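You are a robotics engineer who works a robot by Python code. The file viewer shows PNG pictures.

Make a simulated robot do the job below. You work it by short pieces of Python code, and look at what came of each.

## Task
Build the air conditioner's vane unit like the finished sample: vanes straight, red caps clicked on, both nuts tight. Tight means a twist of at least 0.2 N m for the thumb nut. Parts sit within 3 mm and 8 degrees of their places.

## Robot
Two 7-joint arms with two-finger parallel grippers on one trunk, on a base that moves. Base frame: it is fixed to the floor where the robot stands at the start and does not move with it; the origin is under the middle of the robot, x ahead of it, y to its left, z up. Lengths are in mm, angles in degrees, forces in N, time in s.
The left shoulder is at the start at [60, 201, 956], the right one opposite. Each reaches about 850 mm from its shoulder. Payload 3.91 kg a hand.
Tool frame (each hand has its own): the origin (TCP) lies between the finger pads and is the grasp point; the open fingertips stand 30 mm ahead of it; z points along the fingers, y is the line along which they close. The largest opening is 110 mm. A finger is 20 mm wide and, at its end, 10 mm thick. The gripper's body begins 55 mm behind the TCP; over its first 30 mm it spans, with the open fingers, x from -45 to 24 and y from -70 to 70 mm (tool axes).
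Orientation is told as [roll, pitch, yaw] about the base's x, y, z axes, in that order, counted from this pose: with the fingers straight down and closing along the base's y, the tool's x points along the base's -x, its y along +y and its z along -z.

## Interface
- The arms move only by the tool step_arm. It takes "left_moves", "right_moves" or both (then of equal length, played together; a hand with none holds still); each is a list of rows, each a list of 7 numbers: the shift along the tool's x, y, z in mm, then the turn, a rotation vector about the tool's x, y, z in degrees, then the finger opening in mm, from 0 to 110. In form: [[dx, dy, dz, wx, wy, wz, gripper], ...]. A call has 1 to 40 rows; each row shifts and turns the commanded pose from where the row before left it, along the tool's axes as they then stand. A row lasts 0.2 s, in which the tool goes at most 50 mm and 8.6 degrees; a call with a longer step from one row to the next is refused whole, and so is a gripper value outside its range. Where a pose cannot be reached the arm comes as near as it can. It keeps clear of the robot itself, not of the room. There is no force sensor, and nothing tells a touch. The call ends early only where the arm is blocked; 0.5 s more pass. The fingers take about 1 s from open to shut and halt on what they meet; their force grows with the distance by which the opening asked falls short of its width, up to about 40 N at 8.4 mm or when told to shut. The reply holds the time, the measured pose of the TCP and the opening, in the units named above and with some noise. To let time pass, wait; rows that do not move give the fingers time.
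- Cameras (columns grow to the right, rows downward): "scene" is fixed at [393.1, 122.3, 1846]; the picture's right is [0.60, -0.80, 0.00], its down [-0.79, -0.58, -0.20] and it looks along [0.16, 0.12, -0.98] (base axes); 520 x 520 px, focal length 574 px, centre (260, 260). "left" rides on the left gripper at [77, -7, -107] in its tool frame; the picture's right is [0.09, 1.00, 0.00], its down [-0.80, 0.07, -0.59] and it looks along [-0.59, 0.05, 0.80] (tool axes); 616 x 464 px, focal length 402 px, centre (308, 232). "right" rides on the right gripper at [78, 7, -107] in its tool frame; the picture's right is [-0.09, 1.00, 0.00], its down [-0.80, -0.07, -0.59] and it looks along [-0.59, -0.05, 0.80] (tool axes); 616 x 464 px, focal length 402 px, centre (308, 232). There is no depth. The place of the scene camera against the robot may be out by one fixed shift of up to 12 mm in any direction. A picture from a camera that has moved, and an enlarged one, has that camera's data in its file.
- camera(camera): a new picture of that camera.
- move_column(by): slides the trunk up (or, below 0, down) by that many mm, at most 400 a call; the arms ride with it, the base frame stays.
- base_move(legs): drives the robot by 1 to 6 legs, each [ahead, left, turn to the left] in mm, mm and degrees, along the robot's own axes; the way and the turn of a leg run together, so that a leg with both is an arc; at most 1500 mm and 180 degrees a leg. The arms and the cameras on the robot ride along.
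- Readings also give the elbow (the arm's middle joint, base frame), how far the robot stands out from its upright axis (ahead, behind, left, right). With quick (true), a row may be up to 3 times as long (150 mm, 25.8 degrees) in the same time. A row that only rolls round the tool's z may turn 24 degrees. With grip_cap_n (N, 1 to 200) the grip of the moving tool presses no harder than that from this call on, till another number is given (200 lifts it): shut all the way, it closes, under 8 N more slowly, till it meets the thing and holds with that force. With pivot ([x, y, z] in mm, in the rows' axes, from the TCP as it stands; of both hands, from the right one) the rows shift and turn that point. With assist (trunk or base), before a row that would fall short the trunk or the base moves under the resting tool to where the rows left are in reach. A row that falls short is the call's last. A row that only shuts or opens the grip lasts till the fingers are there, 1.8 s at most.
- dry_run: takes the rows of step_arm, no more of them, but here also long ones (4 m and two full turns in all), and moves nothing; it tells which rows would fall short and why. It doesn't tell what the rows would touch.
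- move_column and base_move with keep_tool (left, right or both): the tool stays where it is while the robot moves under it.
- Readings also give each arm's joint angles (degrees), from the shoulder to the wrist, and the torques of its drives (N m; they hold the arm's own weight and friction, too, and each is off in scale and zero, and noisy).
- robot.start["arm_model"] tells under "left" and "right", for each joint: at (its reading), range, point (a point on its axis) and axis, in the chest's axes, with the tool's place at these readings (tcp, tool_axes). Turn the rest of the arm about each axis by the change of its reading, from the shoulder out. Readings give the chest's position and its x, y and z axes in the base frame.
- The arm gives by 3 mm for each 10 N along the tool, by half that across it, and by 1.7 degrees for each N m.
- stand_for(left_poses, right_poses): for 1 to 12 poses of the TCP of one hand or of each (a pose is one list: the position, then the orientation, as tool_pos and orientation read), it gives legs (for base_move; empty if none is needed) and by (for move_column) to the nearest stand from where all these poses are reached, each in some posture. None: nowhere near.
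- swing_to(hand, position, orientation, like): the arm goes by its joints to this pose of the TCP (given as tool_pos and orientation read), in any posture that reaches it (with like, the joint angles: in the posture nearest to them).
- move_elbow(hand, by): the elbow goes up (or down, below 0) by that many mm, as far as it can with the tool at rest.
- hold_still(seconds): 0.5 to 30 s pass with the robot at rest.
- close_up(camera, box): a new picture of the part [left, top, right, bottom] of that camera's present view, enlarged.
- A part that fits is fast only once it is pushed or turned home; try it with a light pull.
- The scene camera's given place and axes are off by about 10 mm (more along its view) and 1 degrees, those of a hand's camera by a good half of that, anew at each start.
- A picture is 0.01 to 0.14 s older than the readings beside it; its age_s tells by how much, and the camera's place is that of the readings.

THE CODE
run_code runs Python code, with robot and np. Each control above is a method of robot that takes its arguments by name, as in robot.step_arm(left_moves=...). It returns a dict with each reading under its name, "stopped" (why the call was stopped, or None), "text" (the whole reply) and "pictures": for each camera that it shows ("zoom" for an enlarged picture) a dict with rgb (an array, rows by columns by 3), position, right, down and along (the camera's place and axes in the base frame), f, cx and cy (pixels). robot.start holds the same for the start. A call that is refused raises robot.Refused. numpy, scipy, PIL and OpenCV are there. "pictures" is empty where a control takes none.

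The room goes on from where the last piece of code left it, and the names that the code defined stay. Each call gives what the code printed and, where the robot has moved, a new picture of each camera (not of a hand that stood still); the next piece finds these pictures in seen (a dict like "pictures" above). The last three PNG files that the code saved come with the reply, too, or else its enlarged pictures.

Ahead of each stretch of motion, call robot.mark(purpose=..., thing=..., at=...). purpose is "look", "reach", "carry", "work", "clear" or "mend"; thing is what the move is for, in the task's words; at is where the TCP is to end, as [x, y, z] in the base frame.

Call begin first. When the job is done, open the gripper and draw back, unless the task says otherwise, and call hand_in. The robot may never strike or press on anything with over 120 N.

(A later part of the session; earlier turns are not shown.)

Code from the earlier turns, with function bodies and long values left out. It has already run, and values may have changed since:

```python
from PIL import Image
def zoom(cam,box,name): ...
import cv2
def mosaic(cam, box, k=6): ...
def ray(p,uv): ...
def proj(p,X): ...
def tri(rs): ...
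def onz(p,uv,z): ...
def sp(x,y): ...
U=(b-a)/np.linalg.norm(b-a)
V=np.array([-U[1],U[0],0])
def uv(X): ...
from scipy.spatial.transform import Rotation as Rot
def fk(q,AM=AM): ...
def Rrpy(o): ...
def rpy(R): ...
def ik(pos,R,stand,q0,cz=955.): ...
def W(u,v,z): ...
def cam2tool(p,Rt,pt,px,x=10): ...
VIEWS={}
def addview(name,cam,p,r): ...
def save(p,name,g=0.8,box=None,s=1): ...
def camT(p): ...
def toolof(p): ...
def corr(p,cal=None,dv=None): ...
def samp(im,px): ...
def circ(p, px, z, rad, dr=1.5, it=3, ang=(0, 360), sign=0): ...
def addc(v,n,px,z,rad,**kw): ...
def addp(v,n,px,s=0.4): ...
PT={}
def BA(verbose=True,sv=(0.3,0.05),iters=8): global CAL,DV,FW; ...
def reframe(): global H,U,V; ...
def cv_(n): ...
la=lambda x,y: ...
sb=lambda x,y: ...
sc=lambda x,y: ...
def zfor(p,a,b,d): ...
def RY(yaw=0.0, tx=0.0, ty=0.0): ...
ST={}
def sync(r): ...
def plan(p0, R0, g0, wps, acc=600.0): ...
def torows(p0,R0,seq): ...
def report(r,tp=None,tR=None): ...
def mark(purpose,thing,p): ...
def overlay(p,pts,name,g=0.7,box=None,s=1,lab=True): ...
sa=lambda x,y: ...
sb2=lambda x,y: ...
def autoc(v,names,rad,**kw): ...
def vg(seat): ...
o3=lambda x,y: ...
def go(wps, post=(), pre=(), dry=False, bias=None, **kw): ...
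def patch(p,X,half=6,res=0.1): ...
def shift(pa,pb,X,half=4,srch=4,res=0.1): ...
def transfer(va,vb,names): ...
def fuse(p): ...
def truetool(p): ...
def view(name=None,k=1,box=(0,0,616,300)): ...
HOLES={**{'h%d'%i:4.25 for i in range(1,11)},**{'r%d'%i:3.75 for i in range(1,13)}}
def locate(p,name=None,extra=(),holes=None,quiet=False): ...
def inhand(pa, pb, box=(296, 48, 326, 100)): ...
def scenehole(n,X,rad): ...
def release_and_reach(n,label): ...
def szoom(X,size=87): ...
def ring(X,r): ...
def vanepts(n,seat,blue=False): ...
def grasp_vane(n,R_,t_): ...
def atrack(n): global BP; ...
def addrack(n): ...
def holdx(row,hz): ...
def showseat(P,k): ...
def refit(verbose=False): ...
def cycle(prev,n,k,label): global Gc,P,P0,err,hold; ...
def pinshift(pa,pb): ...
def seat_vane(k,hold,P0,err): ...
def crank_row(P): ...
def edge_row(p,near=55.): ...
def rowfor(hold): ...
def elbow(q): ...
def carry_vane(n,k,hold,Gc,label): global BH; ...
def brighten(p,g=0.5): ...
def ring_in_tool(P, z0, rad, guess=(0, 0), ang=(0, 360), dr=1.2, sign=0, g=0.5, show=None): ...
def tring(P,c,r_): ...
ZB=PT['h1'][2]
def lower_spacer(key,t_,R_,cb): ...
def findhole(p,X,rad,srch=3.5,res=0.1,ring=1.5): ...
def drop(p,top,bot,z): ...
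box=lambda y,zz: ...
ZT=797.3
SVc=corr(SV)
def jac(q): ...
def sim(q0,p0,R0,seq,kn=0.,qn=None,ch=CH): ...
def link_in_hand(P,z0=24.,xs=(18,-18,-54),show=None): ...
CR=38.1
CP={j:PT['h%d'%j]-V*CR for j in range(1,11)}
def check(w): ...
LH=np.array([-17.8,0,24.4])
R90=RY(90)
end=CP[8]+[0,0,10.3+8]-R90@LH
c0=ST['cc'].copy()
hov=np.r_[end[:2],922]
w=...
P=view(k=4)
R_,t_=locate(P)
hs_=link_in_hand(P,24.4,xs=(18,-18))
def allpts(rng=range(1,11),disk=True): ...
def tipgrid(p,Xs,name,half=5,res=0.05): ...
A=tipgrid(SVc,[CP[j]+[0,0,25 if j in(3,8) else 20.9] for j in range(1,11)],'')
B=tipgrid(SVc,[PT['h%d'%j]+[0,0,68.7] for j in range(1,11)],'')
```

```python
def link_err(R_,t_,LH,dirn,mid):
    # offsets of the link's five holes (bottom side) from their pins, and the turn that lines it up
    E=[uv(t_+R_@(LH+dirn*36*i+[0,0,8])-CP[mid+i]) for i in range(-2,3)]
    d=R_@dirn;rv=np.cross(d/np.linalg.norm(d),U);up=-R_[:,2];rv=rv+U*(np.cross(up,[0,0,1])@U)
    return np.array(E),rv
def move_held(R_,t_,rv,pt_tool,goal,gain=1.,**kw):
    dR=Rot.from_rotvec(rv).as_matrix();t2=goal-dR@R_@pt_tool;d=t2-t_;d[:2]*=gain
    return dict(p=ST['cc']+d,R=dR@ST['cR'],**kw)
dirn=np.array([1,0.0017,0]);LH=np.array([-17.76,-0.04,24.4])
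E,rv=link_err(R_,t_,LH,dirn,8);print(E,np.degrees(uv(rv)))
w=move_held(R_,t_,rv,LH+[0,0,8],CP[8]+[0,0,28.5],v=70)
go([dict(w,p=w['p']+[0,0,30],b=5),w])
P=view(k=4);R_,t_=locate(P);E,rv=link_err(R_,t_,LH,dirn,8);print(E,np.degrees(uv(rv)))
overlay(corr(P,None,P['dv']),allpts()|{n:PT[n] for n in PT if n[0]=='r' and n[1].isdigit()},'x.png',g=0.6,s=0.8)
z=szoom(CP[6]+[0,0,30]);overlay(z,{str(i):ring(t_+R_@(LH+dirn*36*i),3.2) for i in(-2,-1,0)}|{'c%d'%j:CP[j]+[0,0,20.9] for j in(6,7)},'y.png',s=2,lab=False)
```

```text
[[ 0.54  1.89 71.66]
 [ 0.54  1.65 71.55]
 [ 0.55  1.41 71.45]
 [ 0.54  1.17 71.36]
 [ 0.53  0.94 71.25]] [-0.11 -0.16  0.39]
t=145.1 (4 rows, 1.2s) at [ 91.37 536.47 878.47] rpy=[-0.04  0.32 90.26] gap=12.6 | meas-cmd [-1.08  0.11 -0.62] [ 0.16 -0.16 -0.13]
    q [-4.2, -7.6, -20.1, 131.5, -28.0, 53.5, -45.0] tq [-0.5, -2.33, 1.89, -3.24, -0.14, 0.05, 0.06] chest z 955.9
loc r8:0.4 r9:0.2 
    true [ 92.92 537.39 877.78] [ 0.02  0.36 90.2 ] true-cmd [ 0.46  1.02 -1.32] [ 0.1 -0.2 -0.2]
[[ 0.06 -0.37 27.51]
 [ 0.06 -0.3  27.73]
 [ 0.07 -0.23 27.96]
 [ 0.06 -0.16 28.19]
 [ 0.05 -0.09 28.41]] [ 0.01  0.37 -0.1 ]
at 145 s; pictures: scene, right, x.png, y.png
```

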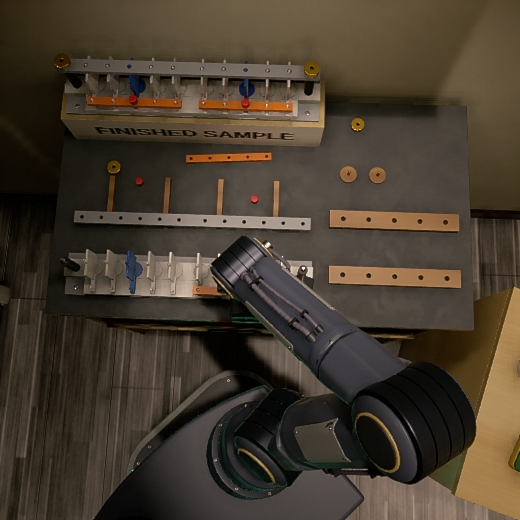

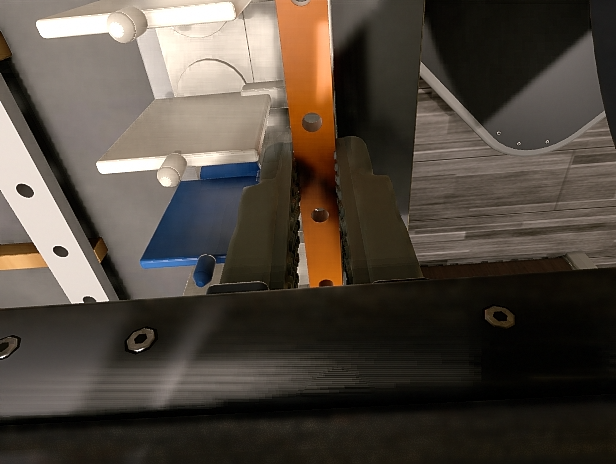

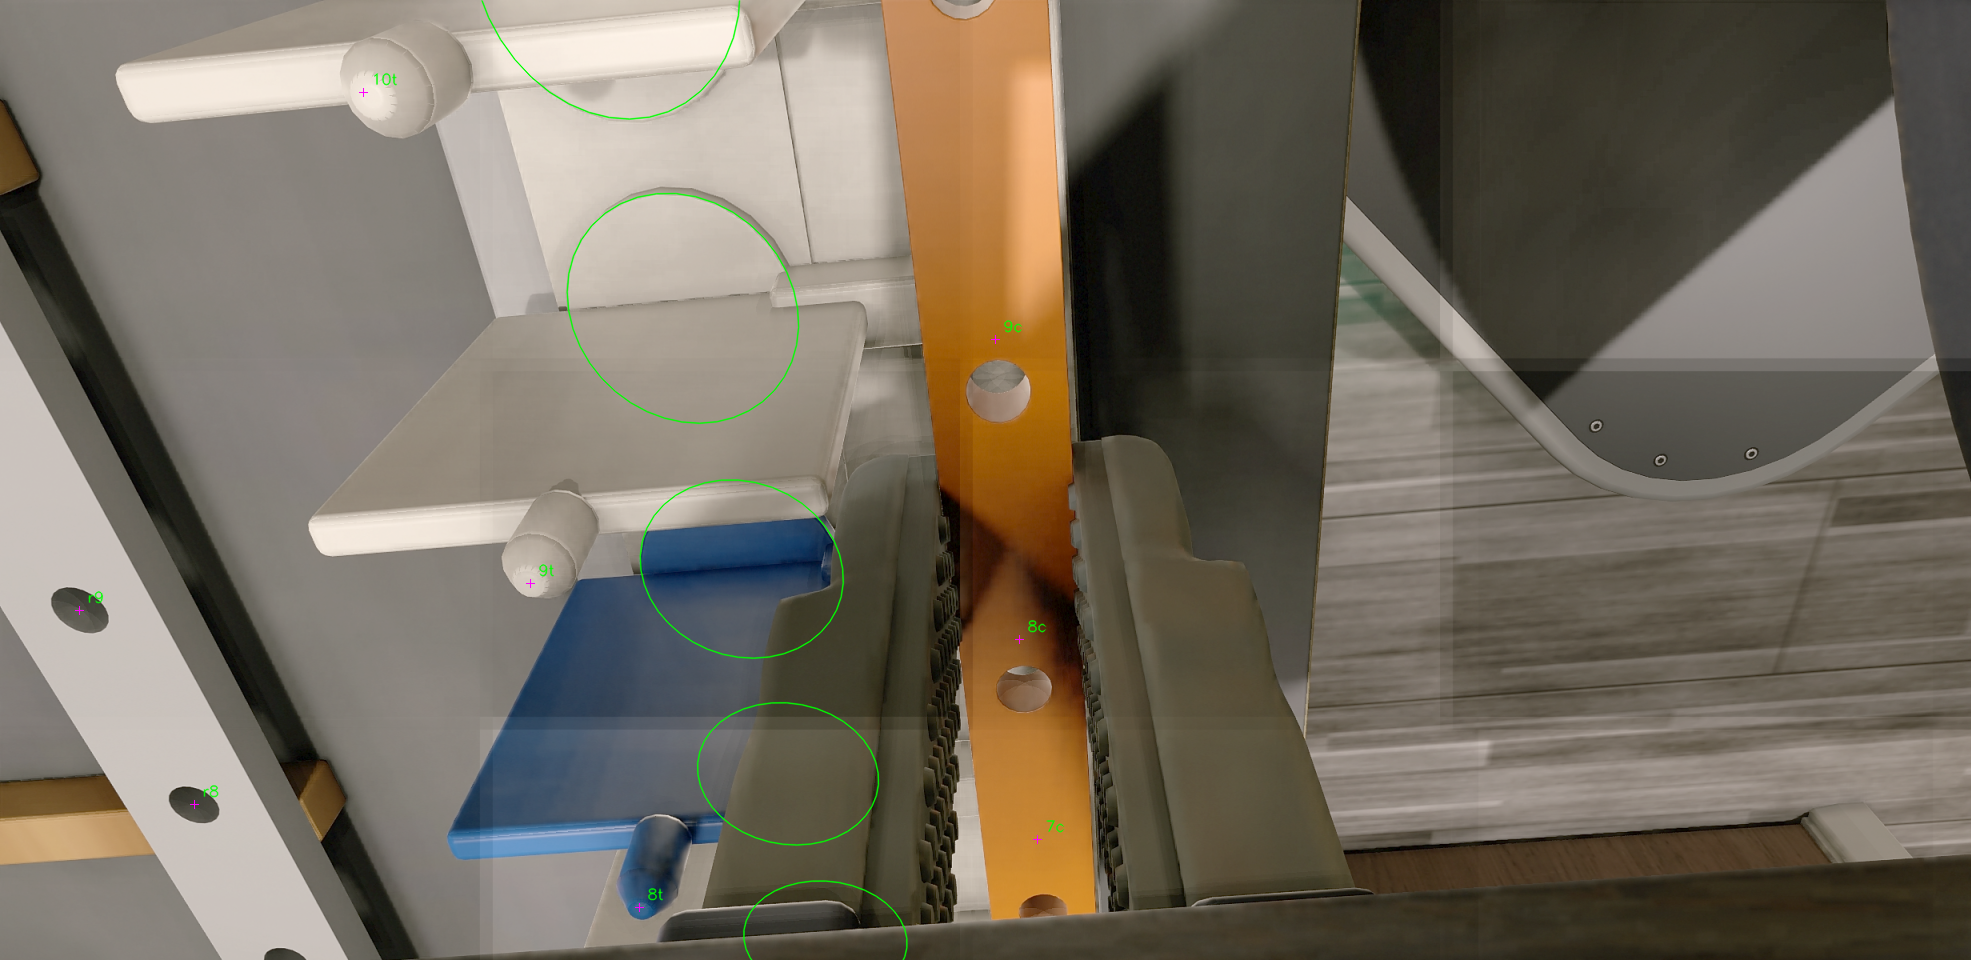

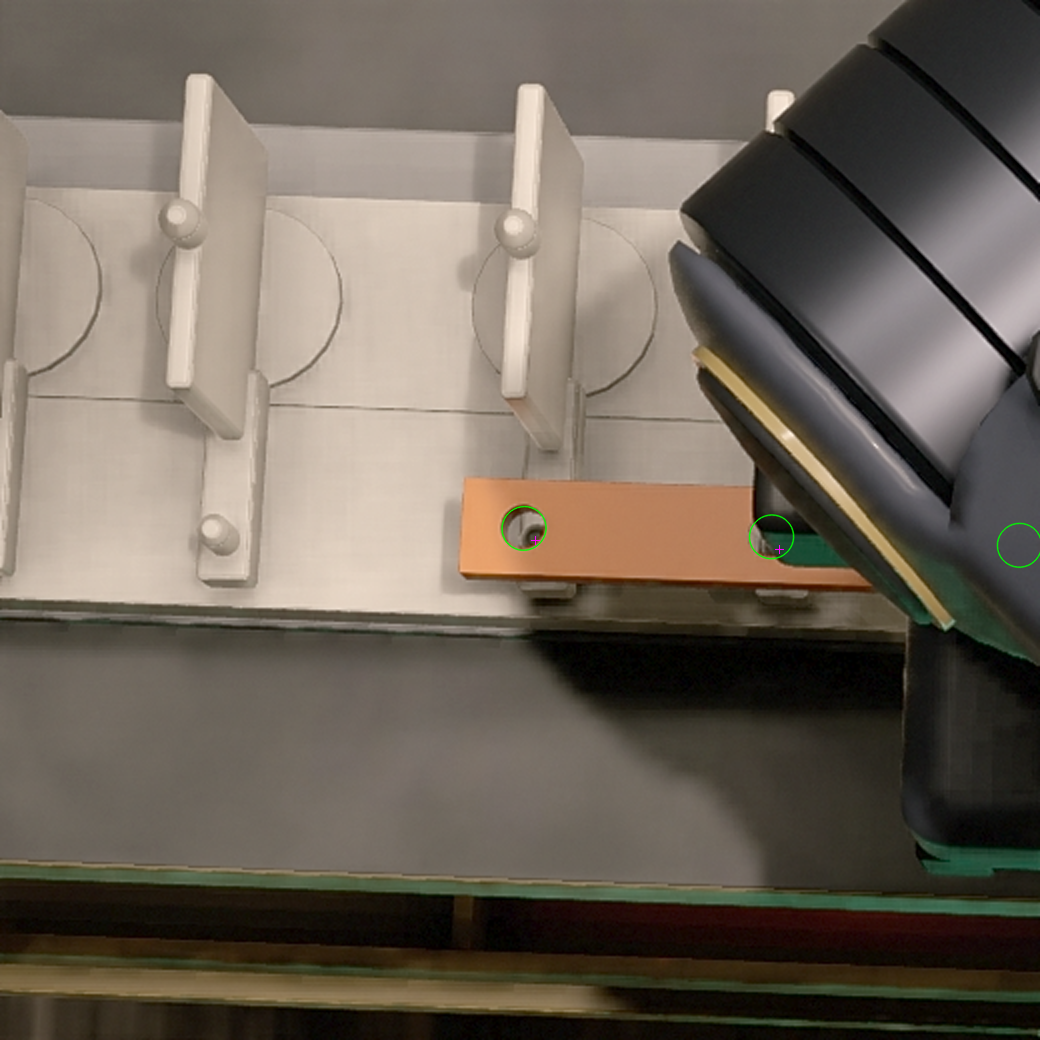

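```python
w=move_held(R_,t_,rv*0.6,LH+[0,0,8],CP[8]+[0,0,10.3-0.3],gain=0.7,v=22)
go([w])
P=view(k=4);R_,t_=locate(P);E,rv=link_err(R_,t_,LH,dirn,8);print(E,np.degrees(uv(rv)))
overlay(corr(P,None,P['dv']),allpts()|{'a':ring(t_+R_@LH,3.2),'b':ring(t_+R_@(LH+dirn*36),3.2)},'x.png',g=0.6,s=0.8,lab=False)
z=szoom(CP[6]+[0,0,30]);overlay(z,{str(i):ring(CP[8+i]+[0,0,18.3],3.2) for i in(-2,-1,0)}|{'c%d'%j:CP[j]+[0,0,20.9] for j in(6,7)},'y.png',s=2,lab=False)
```

```text
t=146.4 (5 rows, 1.3s) at [ 91.57 535.35 859.81] rpy=[ 0.13 -0.09 90.18] gap=12.6 | meas-cmd [-0.93 -1.16 -1.26] [-0.02  0.03 -0.15]
    q [-3.2, -5.1, -21.5, 133.0, -28.2, 48.7, -45.7] tq [-1.02, -2.39, 1.94, -3.33, -0.12, 0.09, 0.02] chest z 955.9
loc r8:0.1 
    true [ 92.96 537.02 860.38] [ 0.12  0.02 90.16] true-cmd [ 0.47  0.51 -0.7 ] [-0.02 -0.07 -0.17]
[[-0.1  -0.74 10.65]
 [-0.1  -0.69 10.65]
 [-0.09 -0.65 10.66]
 [-0.1  -0.6  10.68]
 [-0.11 -0.55 10.68]] [ 0.12  0.02 -0.06]
at 146 s; pictures: scene, right, x.png, y.png
```

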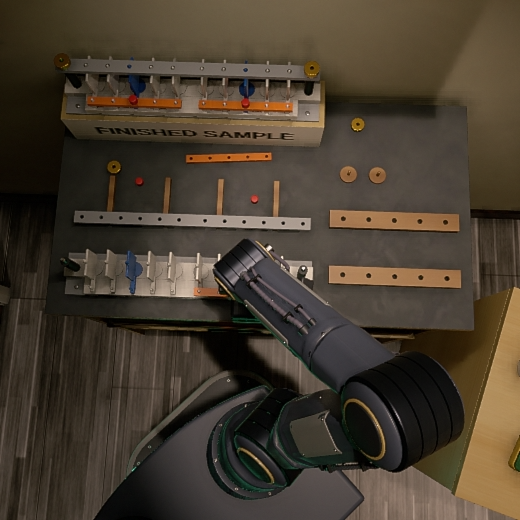

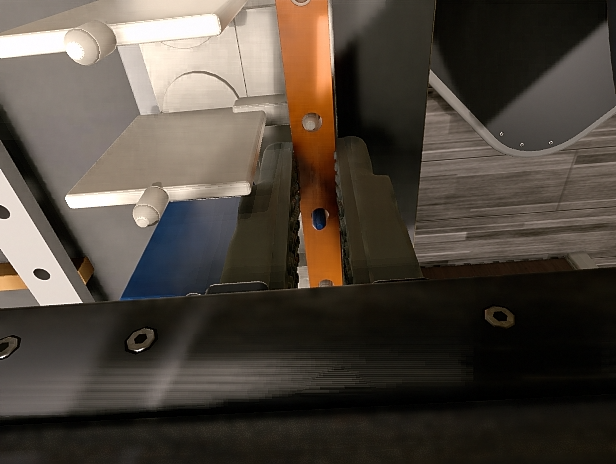

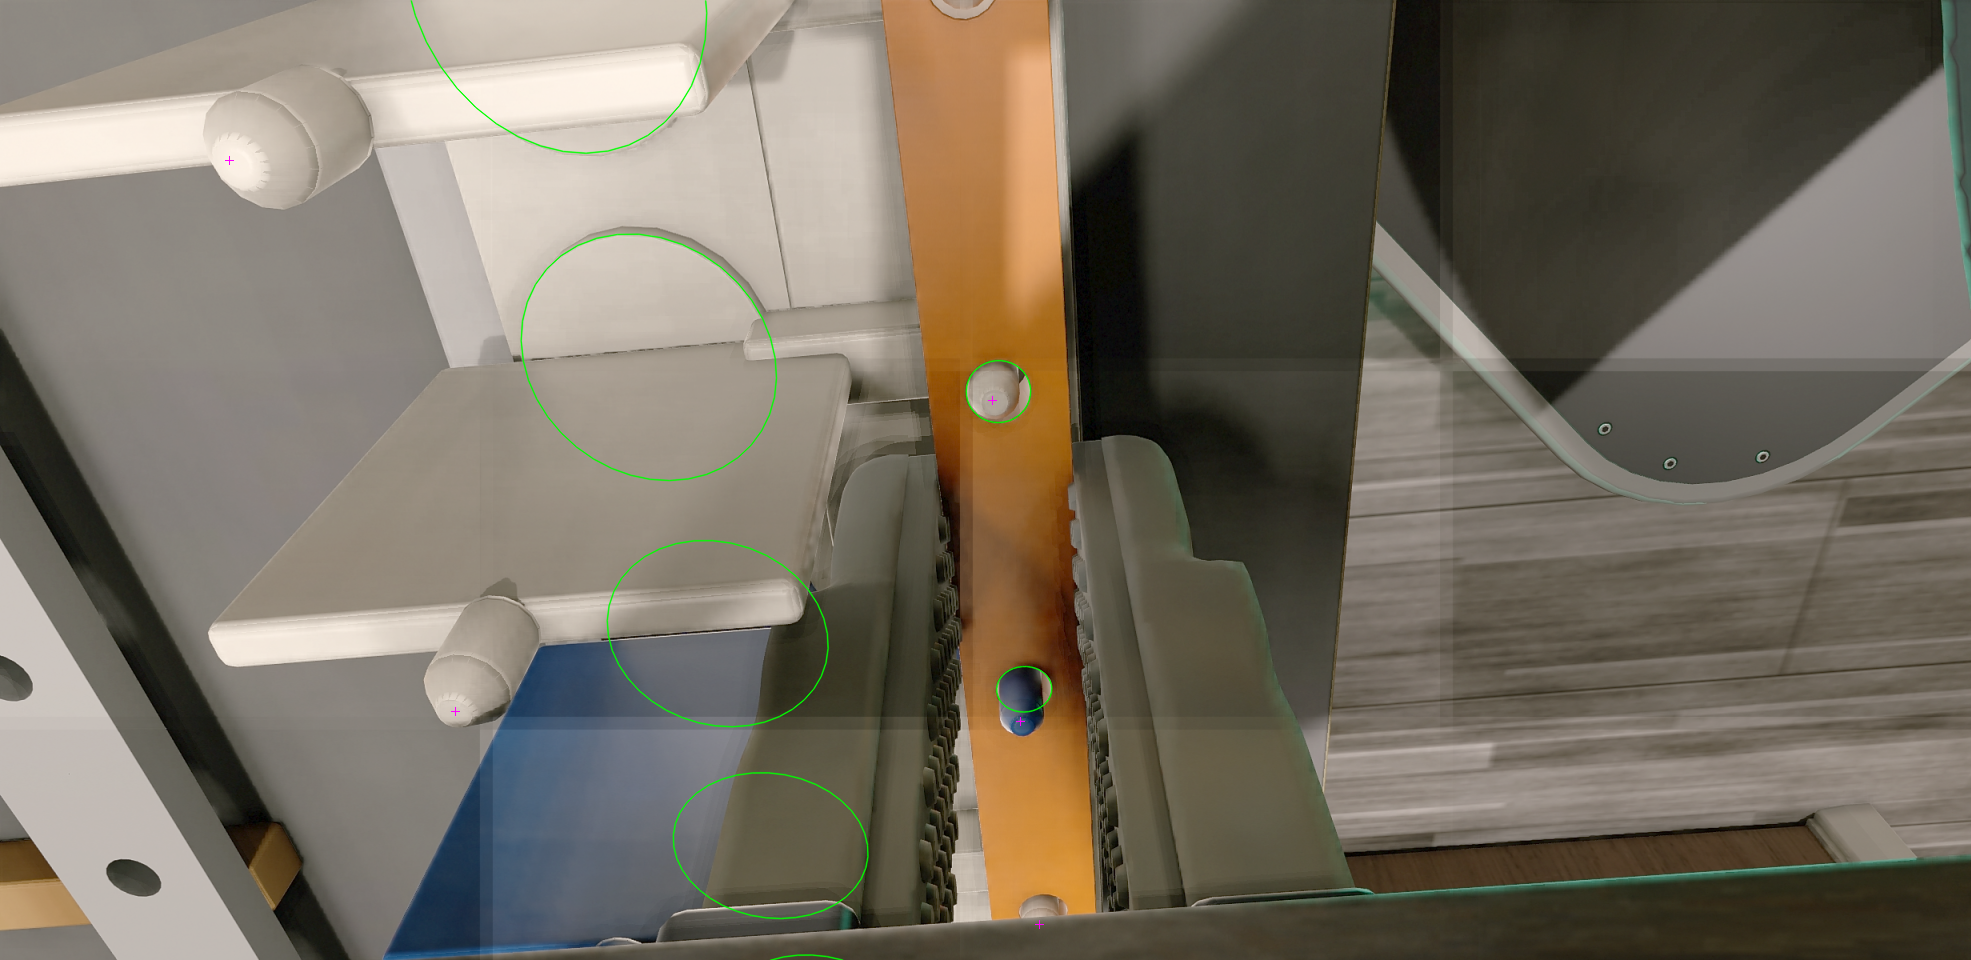

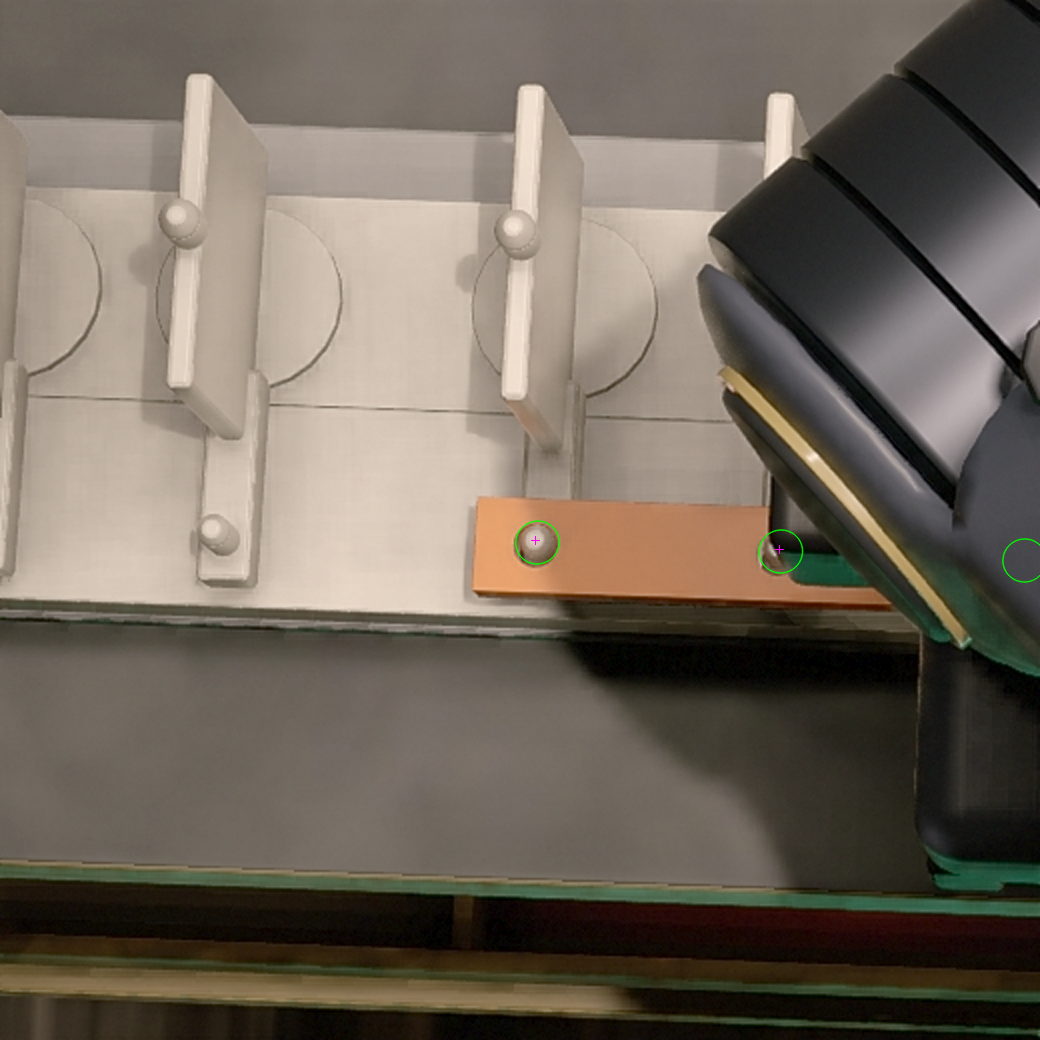

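```python
c=ST['cc'].copy();g=W(59.5,770.3,ZT+32)
mark('clear','orange link',c+[0,0,70]);go([],post=[20])
mark('reach','second orange link',g)
hv=g+[0,0,75]-W(0.5,0.5,0)
w=[dict(p=c+[0,0,40],v=120),dict(p=c+[0,0,78],b=14,g=24,v=180),dict(p=W(uv(c)[0]-10,625,938),g=55,b=30,v=180),dict(p=hv,R=RY(91.5),g=82,v=180)]
check(w);go(w)
P=view(k=3);R_,t_=locate(P,'hovLa')
overlay(corr(P,None,P['dv']),PT|{'ped':np.array([W(-100,831.5,797.3),W(213,831.5,797.3)]),'ped2':np.array([W(-100,831.5,887),W(100,831.5,887)])},'x.png',g=0.6)
```

```text
t=147.4 (1 rows, 1.0s) at [ 92.14 535.3  860.25] rpy=[ 0.15 -0.12 90.21] gap=19.9 | meas-cmd [-0.35 -1.21 -0.82] [-0.05  0.07 -0.12]
    q [-3.2, -5.2, -21.6, 133.0, -28.1, 48.8, -45.9] tq [-0.78, -2.27, 1.73, -3.14, -0.09, 0.03, 0.02] chest z 955.9
12 rows; end [  8.  25. -26.  81.  -7.  66. -75.] max/row [3.1 6.1 2.9 7.1 3.5 6.5 4.8] min elbow z 1237
12 every row is in reach
t=150.8 (12 rows, 3.4s) at [ 56.57 769.97 904.9 ] rpy=[-0.16  0.09 91.17] gap=85.6 | meas-cmd [-2.43  0.17  0.6 ] [ 0.16 -0.09 -0.33]
    q [7.1, 25.0, -26.3, 81.0, -7.2, 65.9, -74.5] tq [-4.15, -9.59, 0.48, -4.18, -0.15, -0.11, 0.07] chest z 955.3
loc r8:0.4 r9:0.5 la1:0.9 la2:0.3 la3:0.3 la4:0.5 
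    true [ 59.23 770.79 904.42] [-0.23  0.15 91.19] true-cmd [0.23 0.99 0.12] [ 0.23 -0.14 -0.31]
at 151 s; pictures: scene, right, x.png
```

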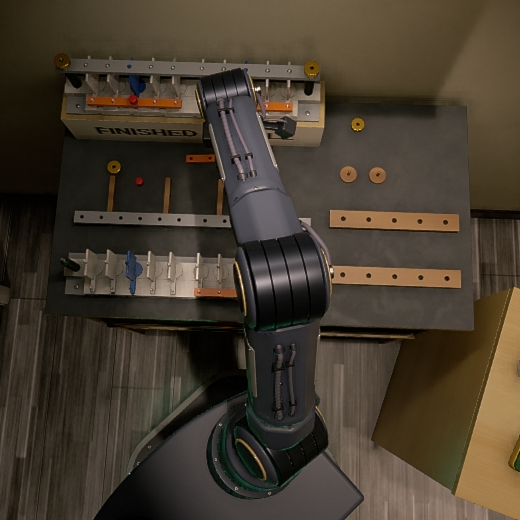

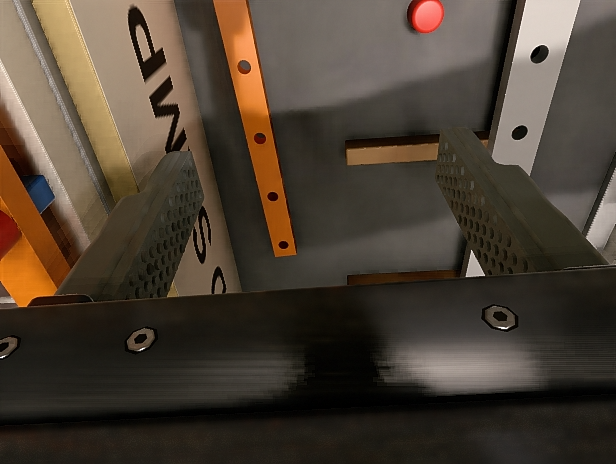

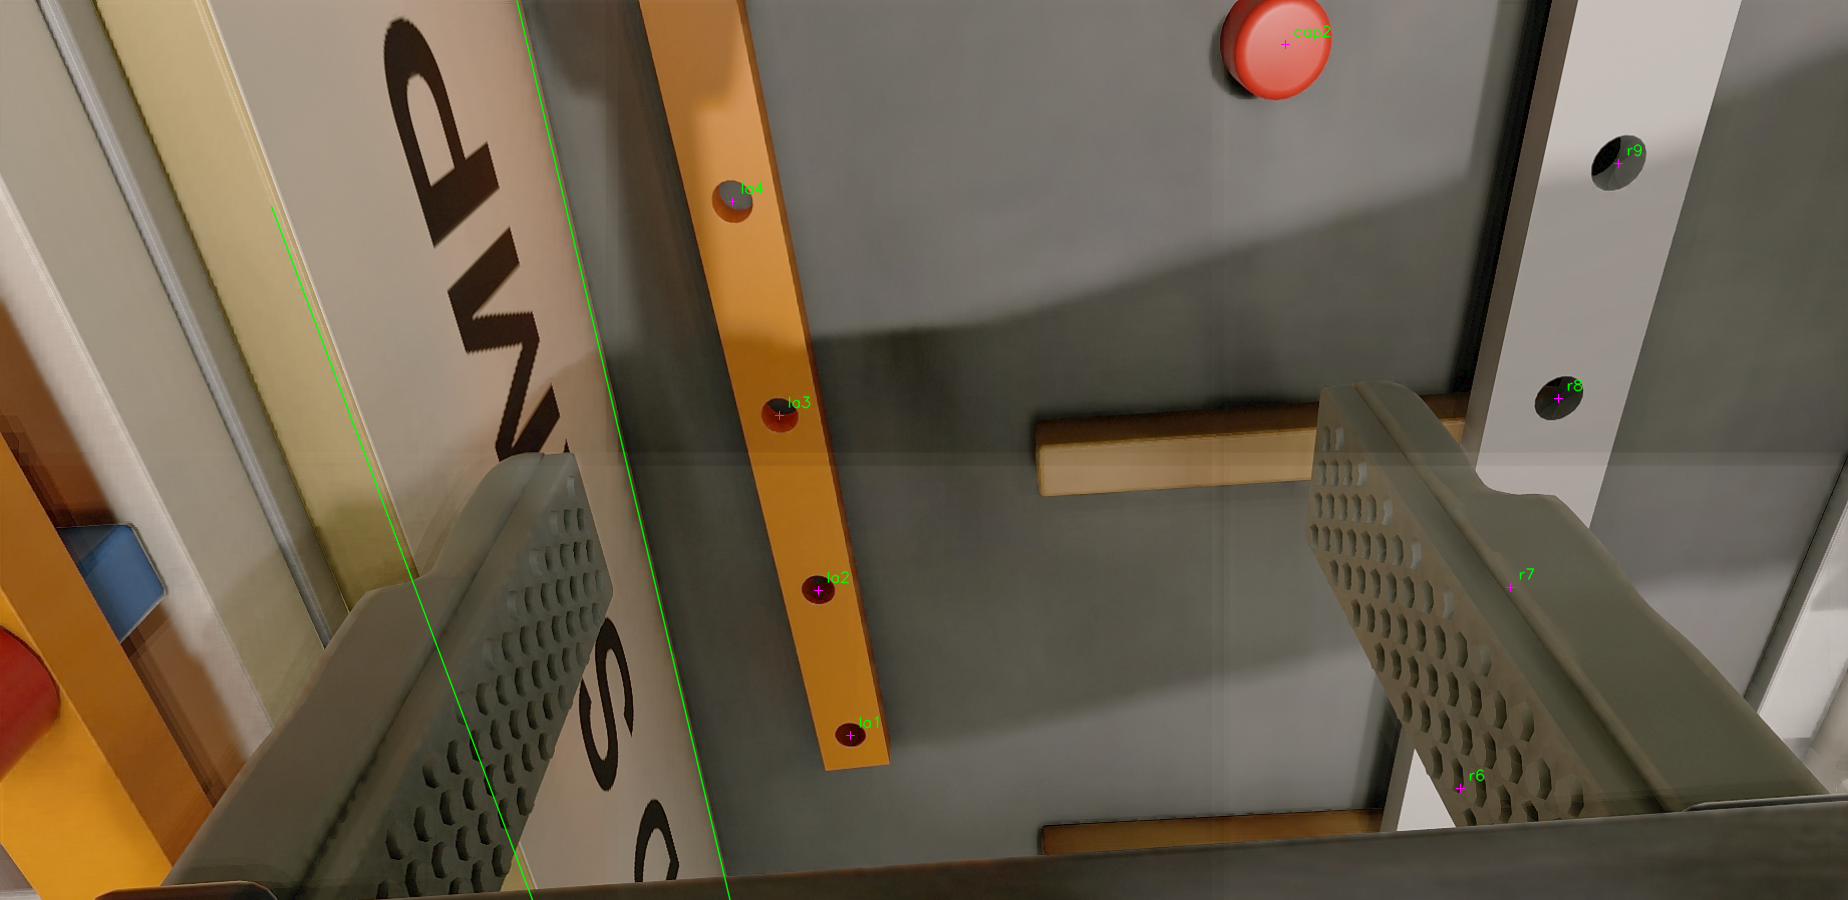

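```python
tgt=W(59.3,770.0,842)
go([dict(p=ST['cc']+(tgt-t_),v=70)])
P=view(k=3);R_,t_=locate(P)
print('gap',ST['r']['right_finger_gap'],[R_.T@(PT['la%d'%i]-t_) for i in (3,4)],'body corner',uv(t_+R_@[24,-55.5,-55]))
overlay(corr(P,None,P['dv']),PT|{'ped':np.array([W(-100,831.5,797.3),W(100,831.5,797.3)])},'x.png',g=0.6)
```

```text
t=152.6 (6 rows, 1.8s) at [ 59.01 768.81 841.08] rpy=[-0.14  0.1  91.2 ] gap=82.4 | meas-cmd [-0.06 -0.2  -0.8 ] [ 0.14 -0.1  -0.3 ]
    q [10.6, 30.0, -25.3, 85.4, -5.7, 56.2, -75.5] tq [-4.54, -10.55, 0.48, -4.15, -0.16, 0.11, 0.07] chest z 955.2
loc r8:0.2 la2:0.5 la4:0.4 
    true [ 60.03 770.58 840.94] [-0.18  0.15 91.13] true-cmd [ 0.96  1.58 -0.94] [ 0.19 -0.14 -0.37]
gap 82.4 [array([-17.94, -30.02,  35.51]), array([ 18.  , -31.7 ,  35.61])] body corner [ 82.79 826.37 896.18]
at 153 s; pictures: scene, right, x.png
```

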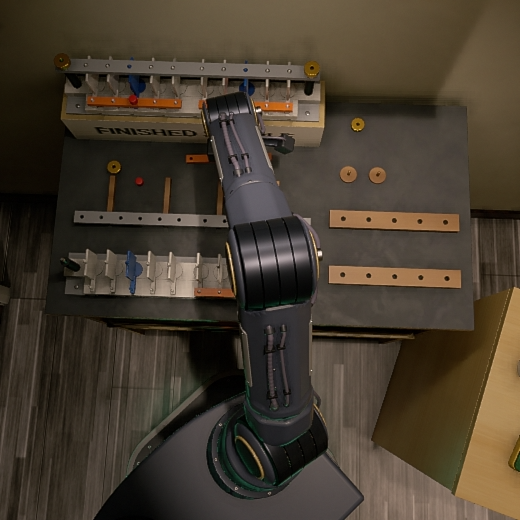

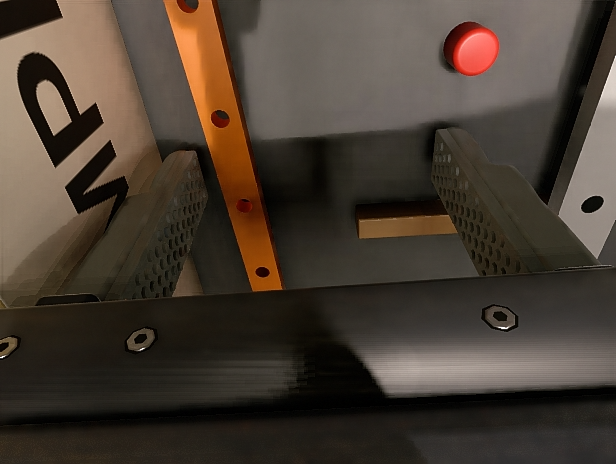

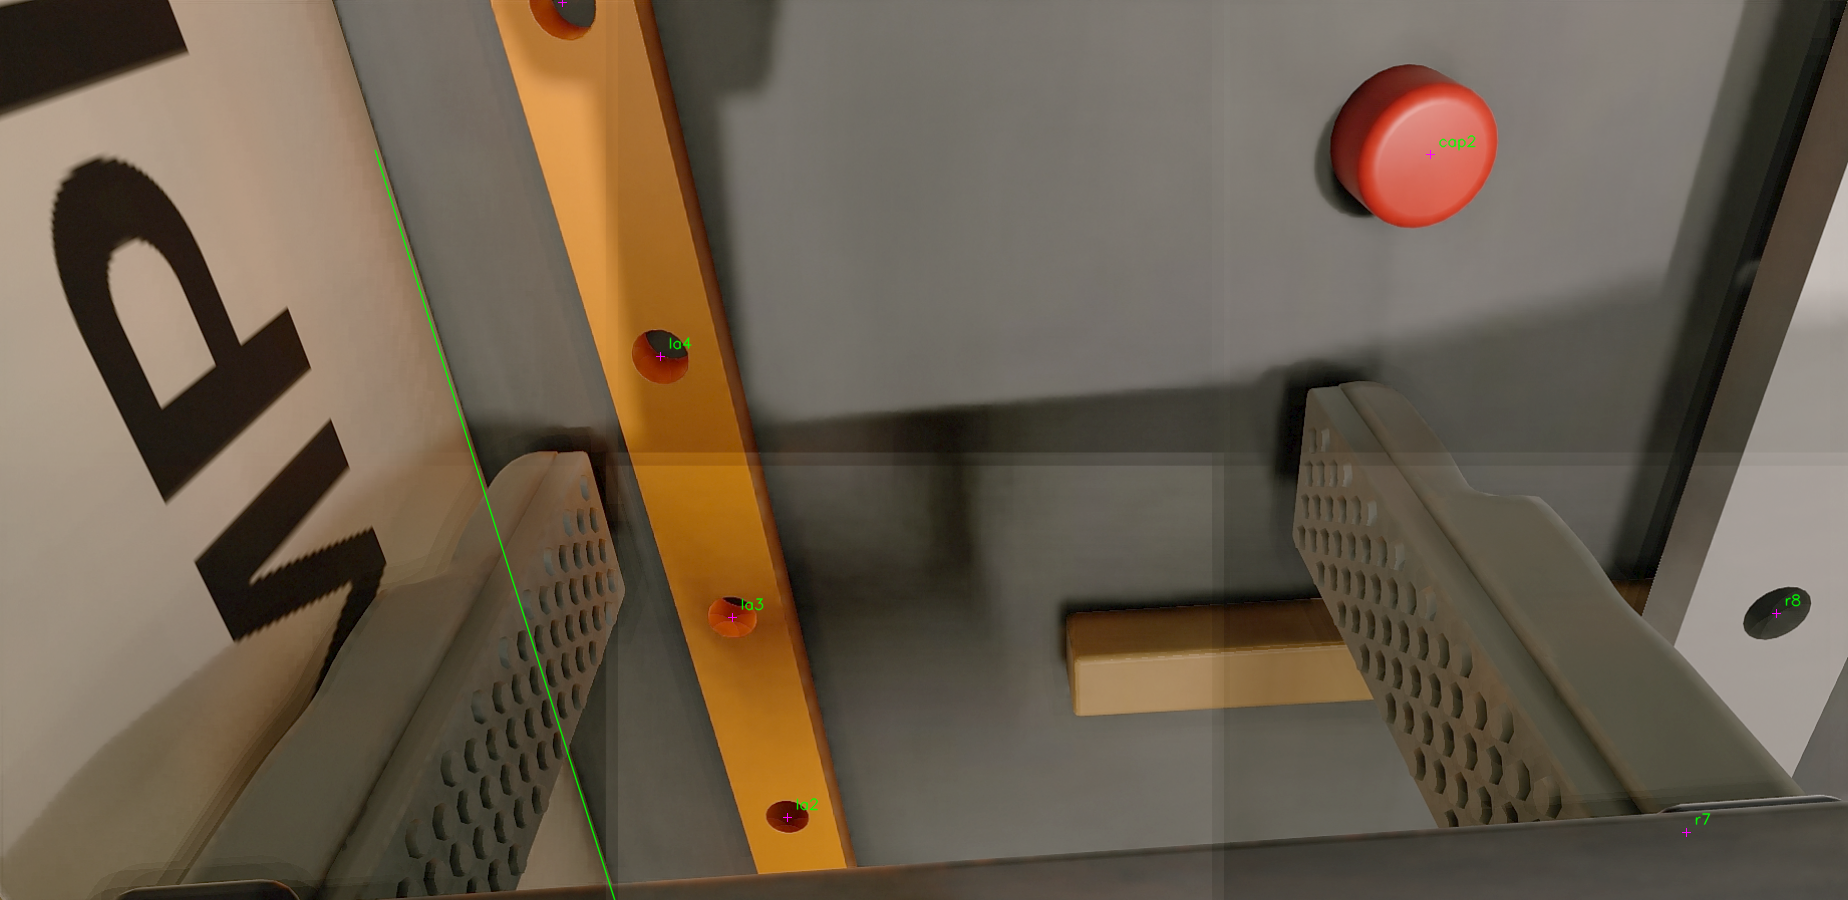

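```python
P_cap=P;VIEWS['lowLa']=P
go([dict(p=ST['cc']+[0,0,-11.3],v=35)],post=[72,62,52,42,32,22,12,0,0])
P=view(k=3);hs_=link_in_hand(P,24.3,show='x.png');print(hs_[0][0]-hs_[1][0])
```

```text
t=157.3 (11 rows, 4.7s) at [ 58.94 770.28 830.68] rpy=[-0.06 -0.06 91.15] gap=12.7 | meas-cmd [-0.12  1.27  0.11] [ 0.06  0.06 -0.35]
    q [11.4, 30.8, -25.0, 86.1, -5.4, 54.6, -75.9] tq [-4.15, -10.41, 0.49, -4.0, -0.09, 0.02, 0.02] chest z 955.2
  hole [16.32 -0.13 24.3 ] 3.197 0.015
  hole [-19.66   0.12  24.3 ] 3.193 0.017
  hole [-55.63   0.42  24.3 ] 3.219 0.046
[35.99 -0.24  0.  ]
at 157 s; pictures: scene, right, x.png
```

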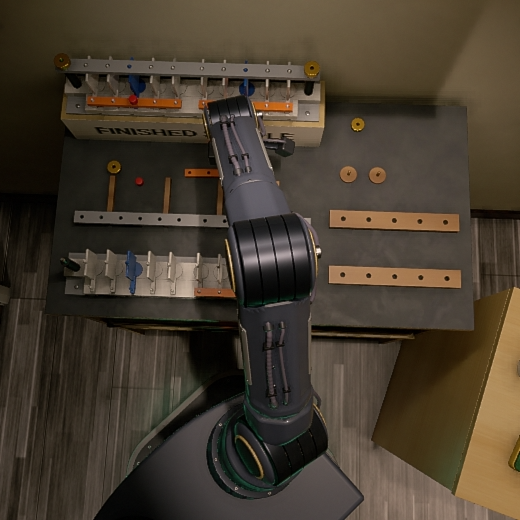

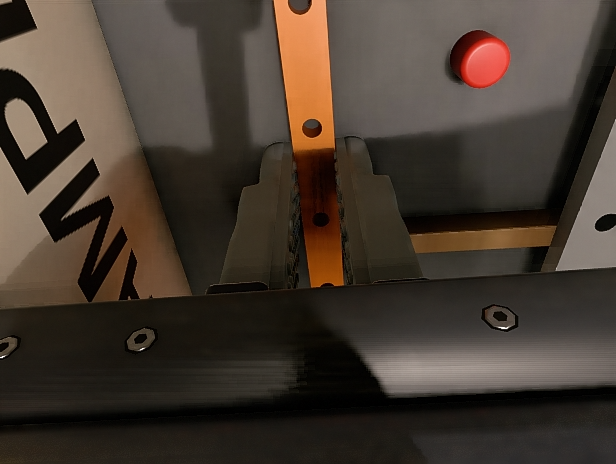

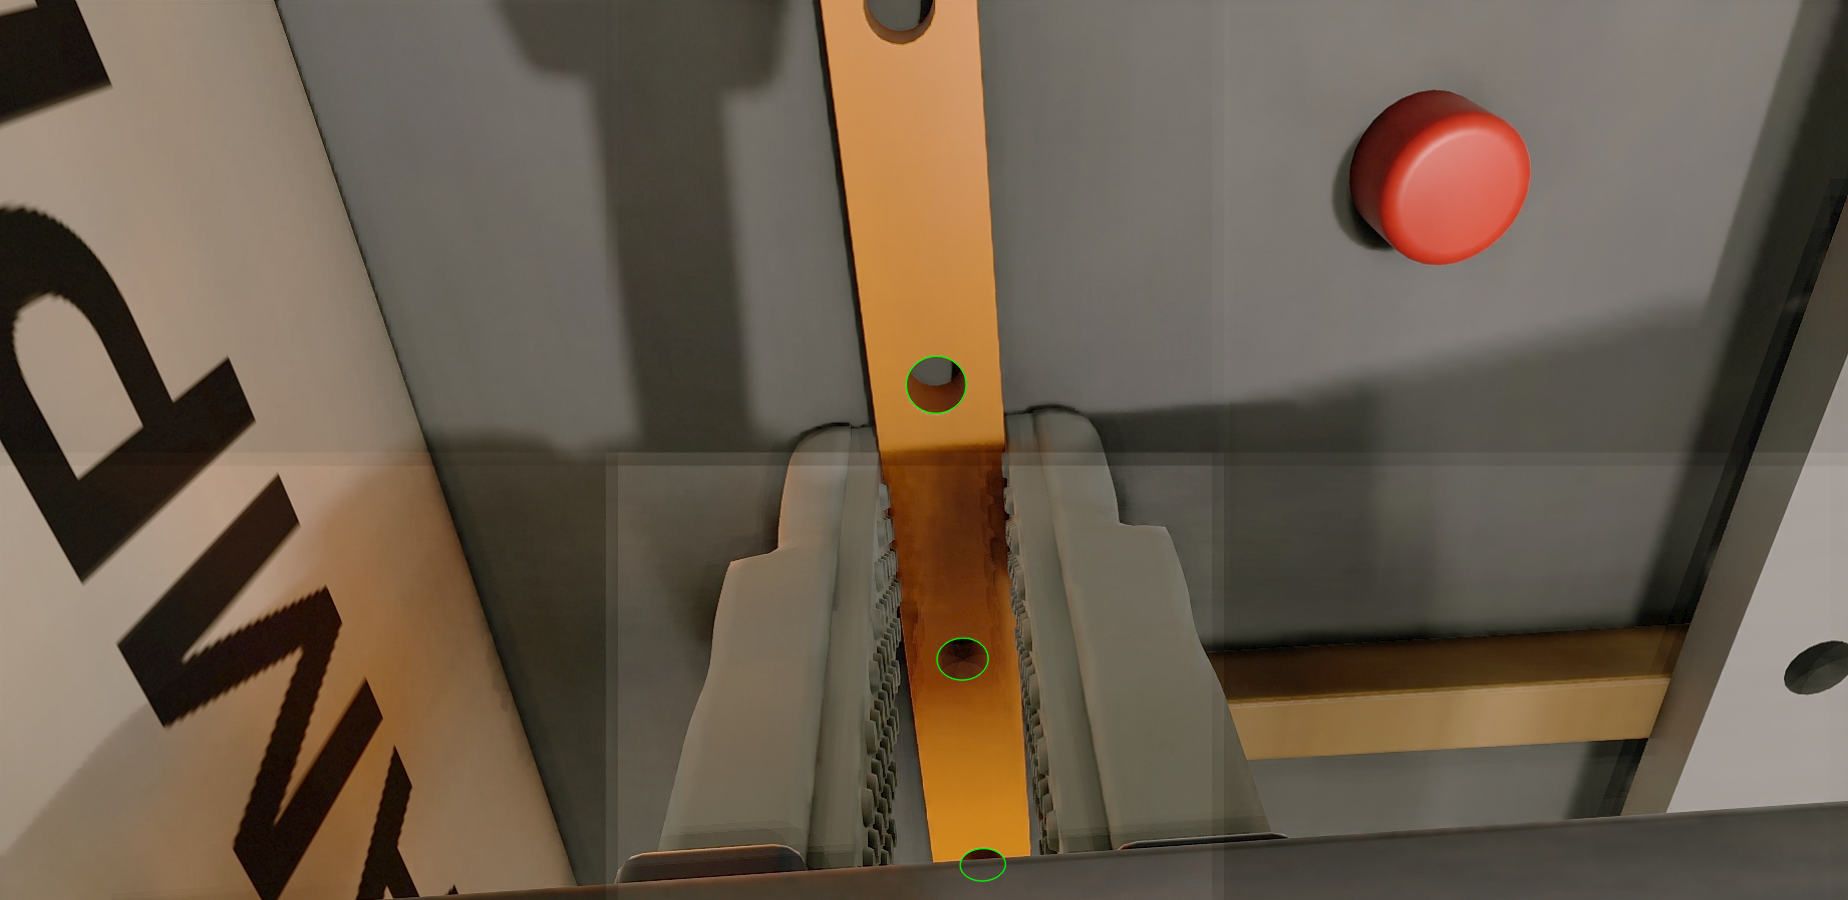

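```python
LH=np.array([-19.66,0.1,24.3]);end=CP[3]+[0,0,18.3]-R90@LH;print(uv(end))
c0=ST['cc'].copy();hov=np.r_[(end-W(0.3,1.0,0))[:2],922]
w=[dict(p=c0+[0,0,18],v=60,b=6),dict(p=W(45,735,950),b=40,v=180),dict(p=np.r_[hov[:2],950],R=RY(90.3),b=18,v=190),dict(p=hov,v=100)]
check(w)
mark('carry','orange link onto the left crank pins',end)
go(w)
for i in range(1,6):HOLES.pop('la%d'%i,None);HOLES.pop('lc%d'%i,None)
P=view(k=4);R_,t_=locate(P);hs_=link_in_hand(P,24.3,xs=(16.3,-19.7,-55.6))
overlay(corr(P,None,P['dv']),allpts()|{n:PT[n] for n in PT if n[0]=='r' and n[1].isdigit()}|{str(i)+'h':ring(t_+R_@o[0],o[1]) for i,o in enumerate(hs_)},'x.png',g=0.6,s=0.8)
```

```text
[-96.99 537.71 859.91]
14 rows; end [-27.  15. -16. 109. -18.  62. -25.] max/row [4.7 3.8 2.1 4.7 2.  4.5 6.9] min elbow z 1217
14 every row is in reach
t=160.7 (14 rows, 3.4s) at [-96.92 538.08 922.87] rpy=[ 0.02 -0.06 90.12] gap=12.7 | meas-cmd [0.37 1.36 0.87] [-0.02  0.06 -0.18]
    q [-26.8, 15.1, -16.7, 108.9, -17.6, 61.6, -25.9] tq [-2.34, -5.65, 1.39, -4.25, -0.15, 0.1, -0.01] chest z 955.1
loc r1:0.1 r2:0.1 r3:0.2 r4:0.1 r5:0.1 
    true [-96.3  537.51 921.29] [ 0.04  0.07 90.08] true-cmd [ 0.99  0.79 -0.71] [-0.04 -0.07 -0.22]
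  hole [16.38 -0.07 24.3 ] 3.299 0.027
  hole [-19.88   0.03  24.3 ] 3.078 0.068
  hole [-55.96   0.29  24.3 ] 3.513 0.087
at 161 s; pictures: scene, right, x.png
```

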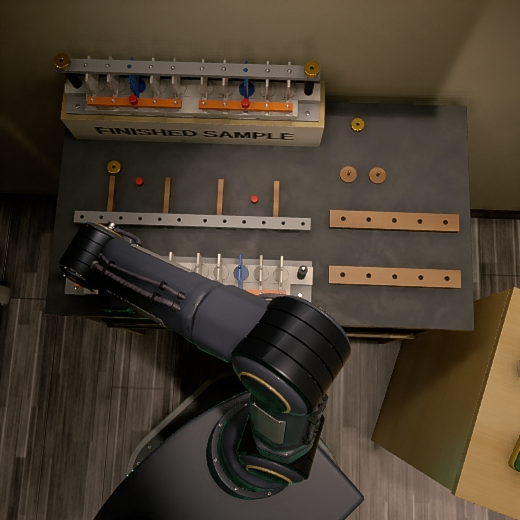

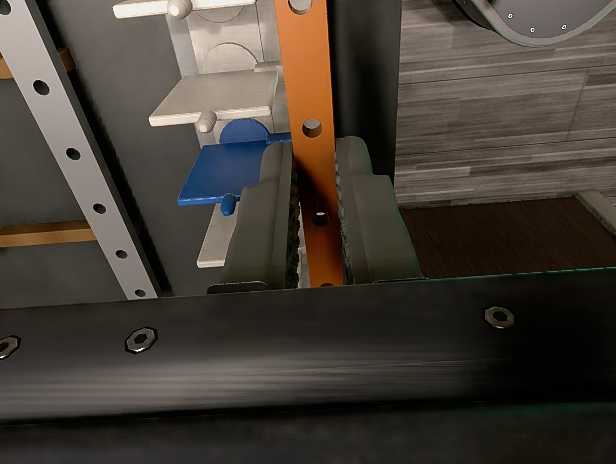

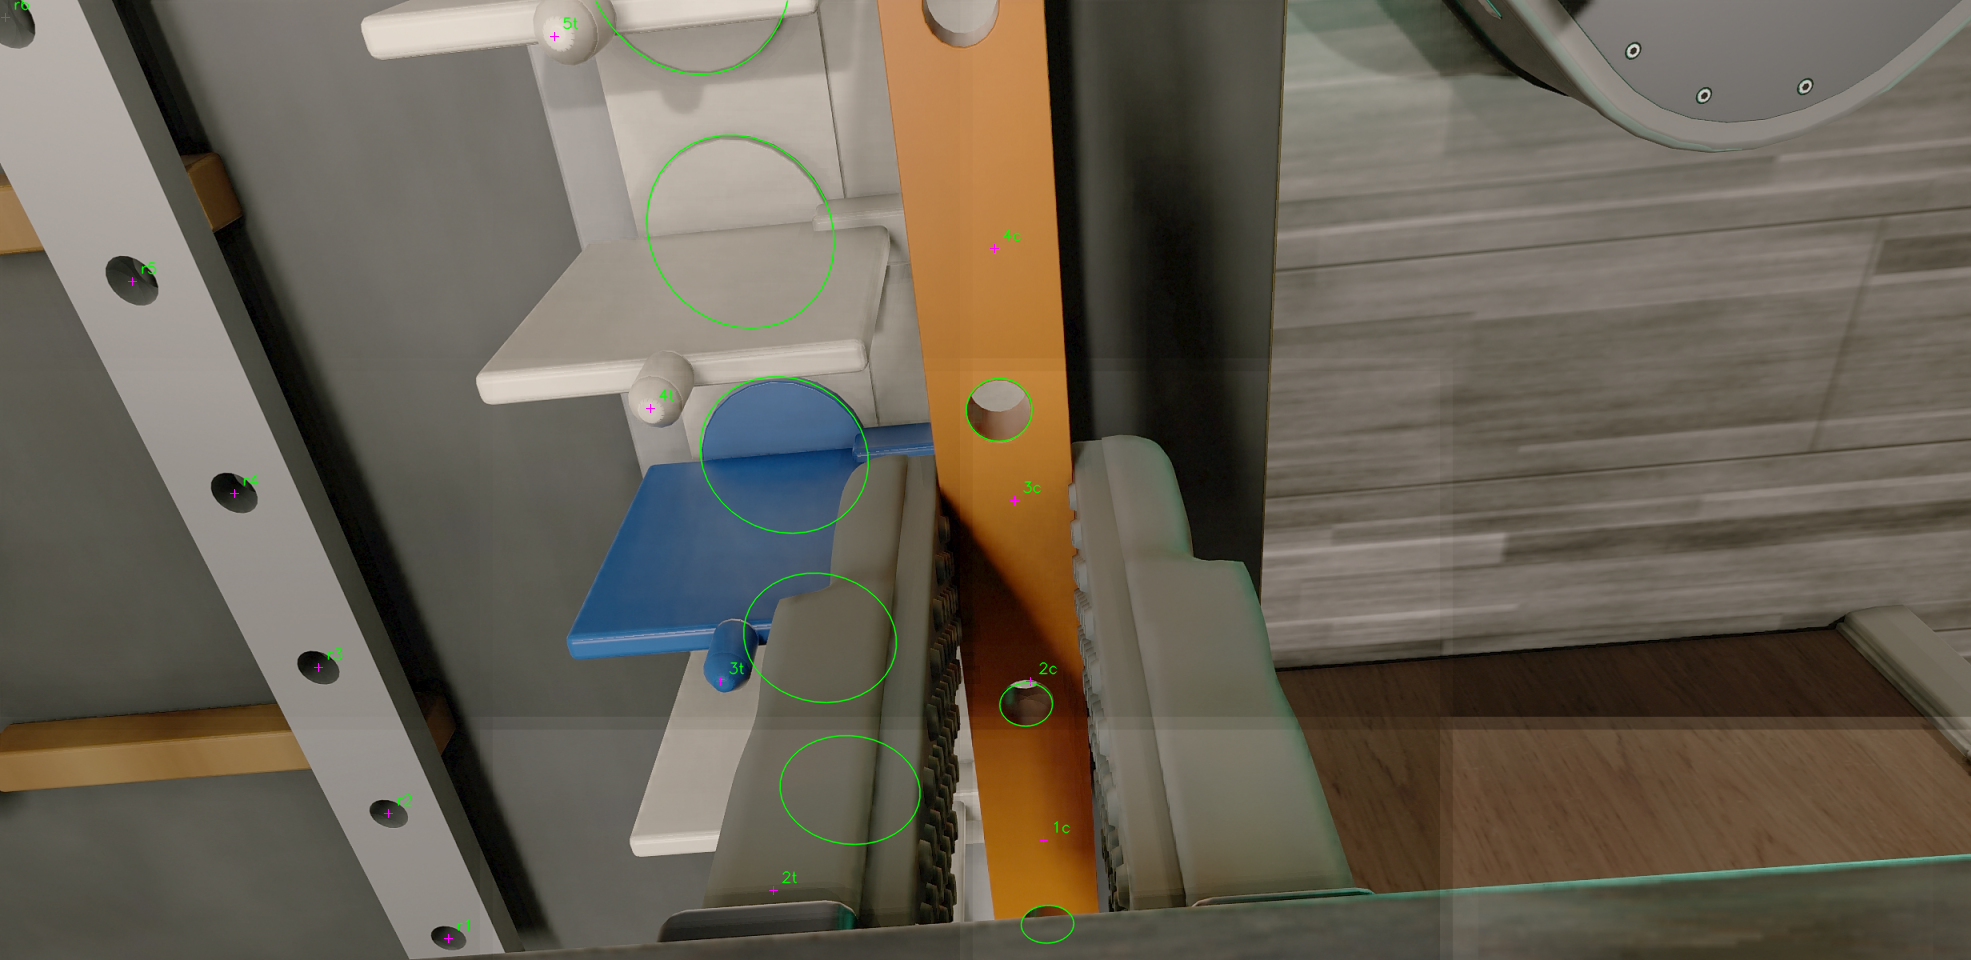

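```python
dirn=np.array([1,-0.004,0]);LH=np.array([-19.66,0.06,24.3])
E,rv=link_err(R_,t_,LH,dirn,3);print(E,np.degrees(uv(rv)))
w=move_held(R_,t_,rv,LH+[0,0,8],CP[3]+[0,0,28.5],v=70)
go([dict(w,p=w['p']+[0,0,30],b=5),w])
P=view(k=4);R_,t_=locate(P);E,rv=link_err(R_,t_,LH,dirn,3);print(E,np.degrees(uv(rv)))
overlay(corr(P,None,P['dv']),allpts()|{n:PT[n] for n in PT if n[0]=='r' and n[1].isdigit()},'x.png',g=0.6,s=0.8)
z=szoom(CP[1]+[0,0,30]);overlay(z,{str(i):ring(t_+R_@(LH+dirn*36*i),3.2) for i in(-2,-1,0)}|{'c%d'%j:CP[j]+[0,0,20.9] for j in(1,2)},'y.png',s=2,lab=False,g=0.55)
```

```text
[[ 0.7  -0.56 71.57]
 [ 0.73 -0.4  71.62]
 [ 0.73 -0.22 71.66]
 [ 0.76 -0.02 71.7 ]
 [ 0.77  0.19 71.75]] [ 0.04  0.07 -0.31]
t=162.0 (4 rows, 1.3s) at [-97.59 536.76 878.69] rpy=[ 0.06  0.07 90.07] gap=12.7 | meas-cmd [ 0.4  -0.04 -0.12] [-0.1  -0.14  0.08]
    q [-24.5, 19.5, -17.2, 112.5, -17.9, 53.1, -26.1] tq [-3.47, -6.46, 1.45, -3.62, -0.14, -0.09, 0.08] chest z 955.1
loc r3:0.4 r4:0.3 
    true [-96.77 538.18 877.95] [ 0.01  0.13 90.01] true-cmd [ 1.21  1.38 -0.86] [-0.05 -0.21  0.02]
[[ 0.25  0.24 28.13]
 [ 0.29  0.36 28.22]
 [ 0.29  0.5  28.3 ]
 [ 0.31  0.66 28.38]
 [ 0.33  0.83 28.47]] [ 0.01  0.13 -0.24]
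at 162 s; pictures: scene, right, x.png, y.png
```

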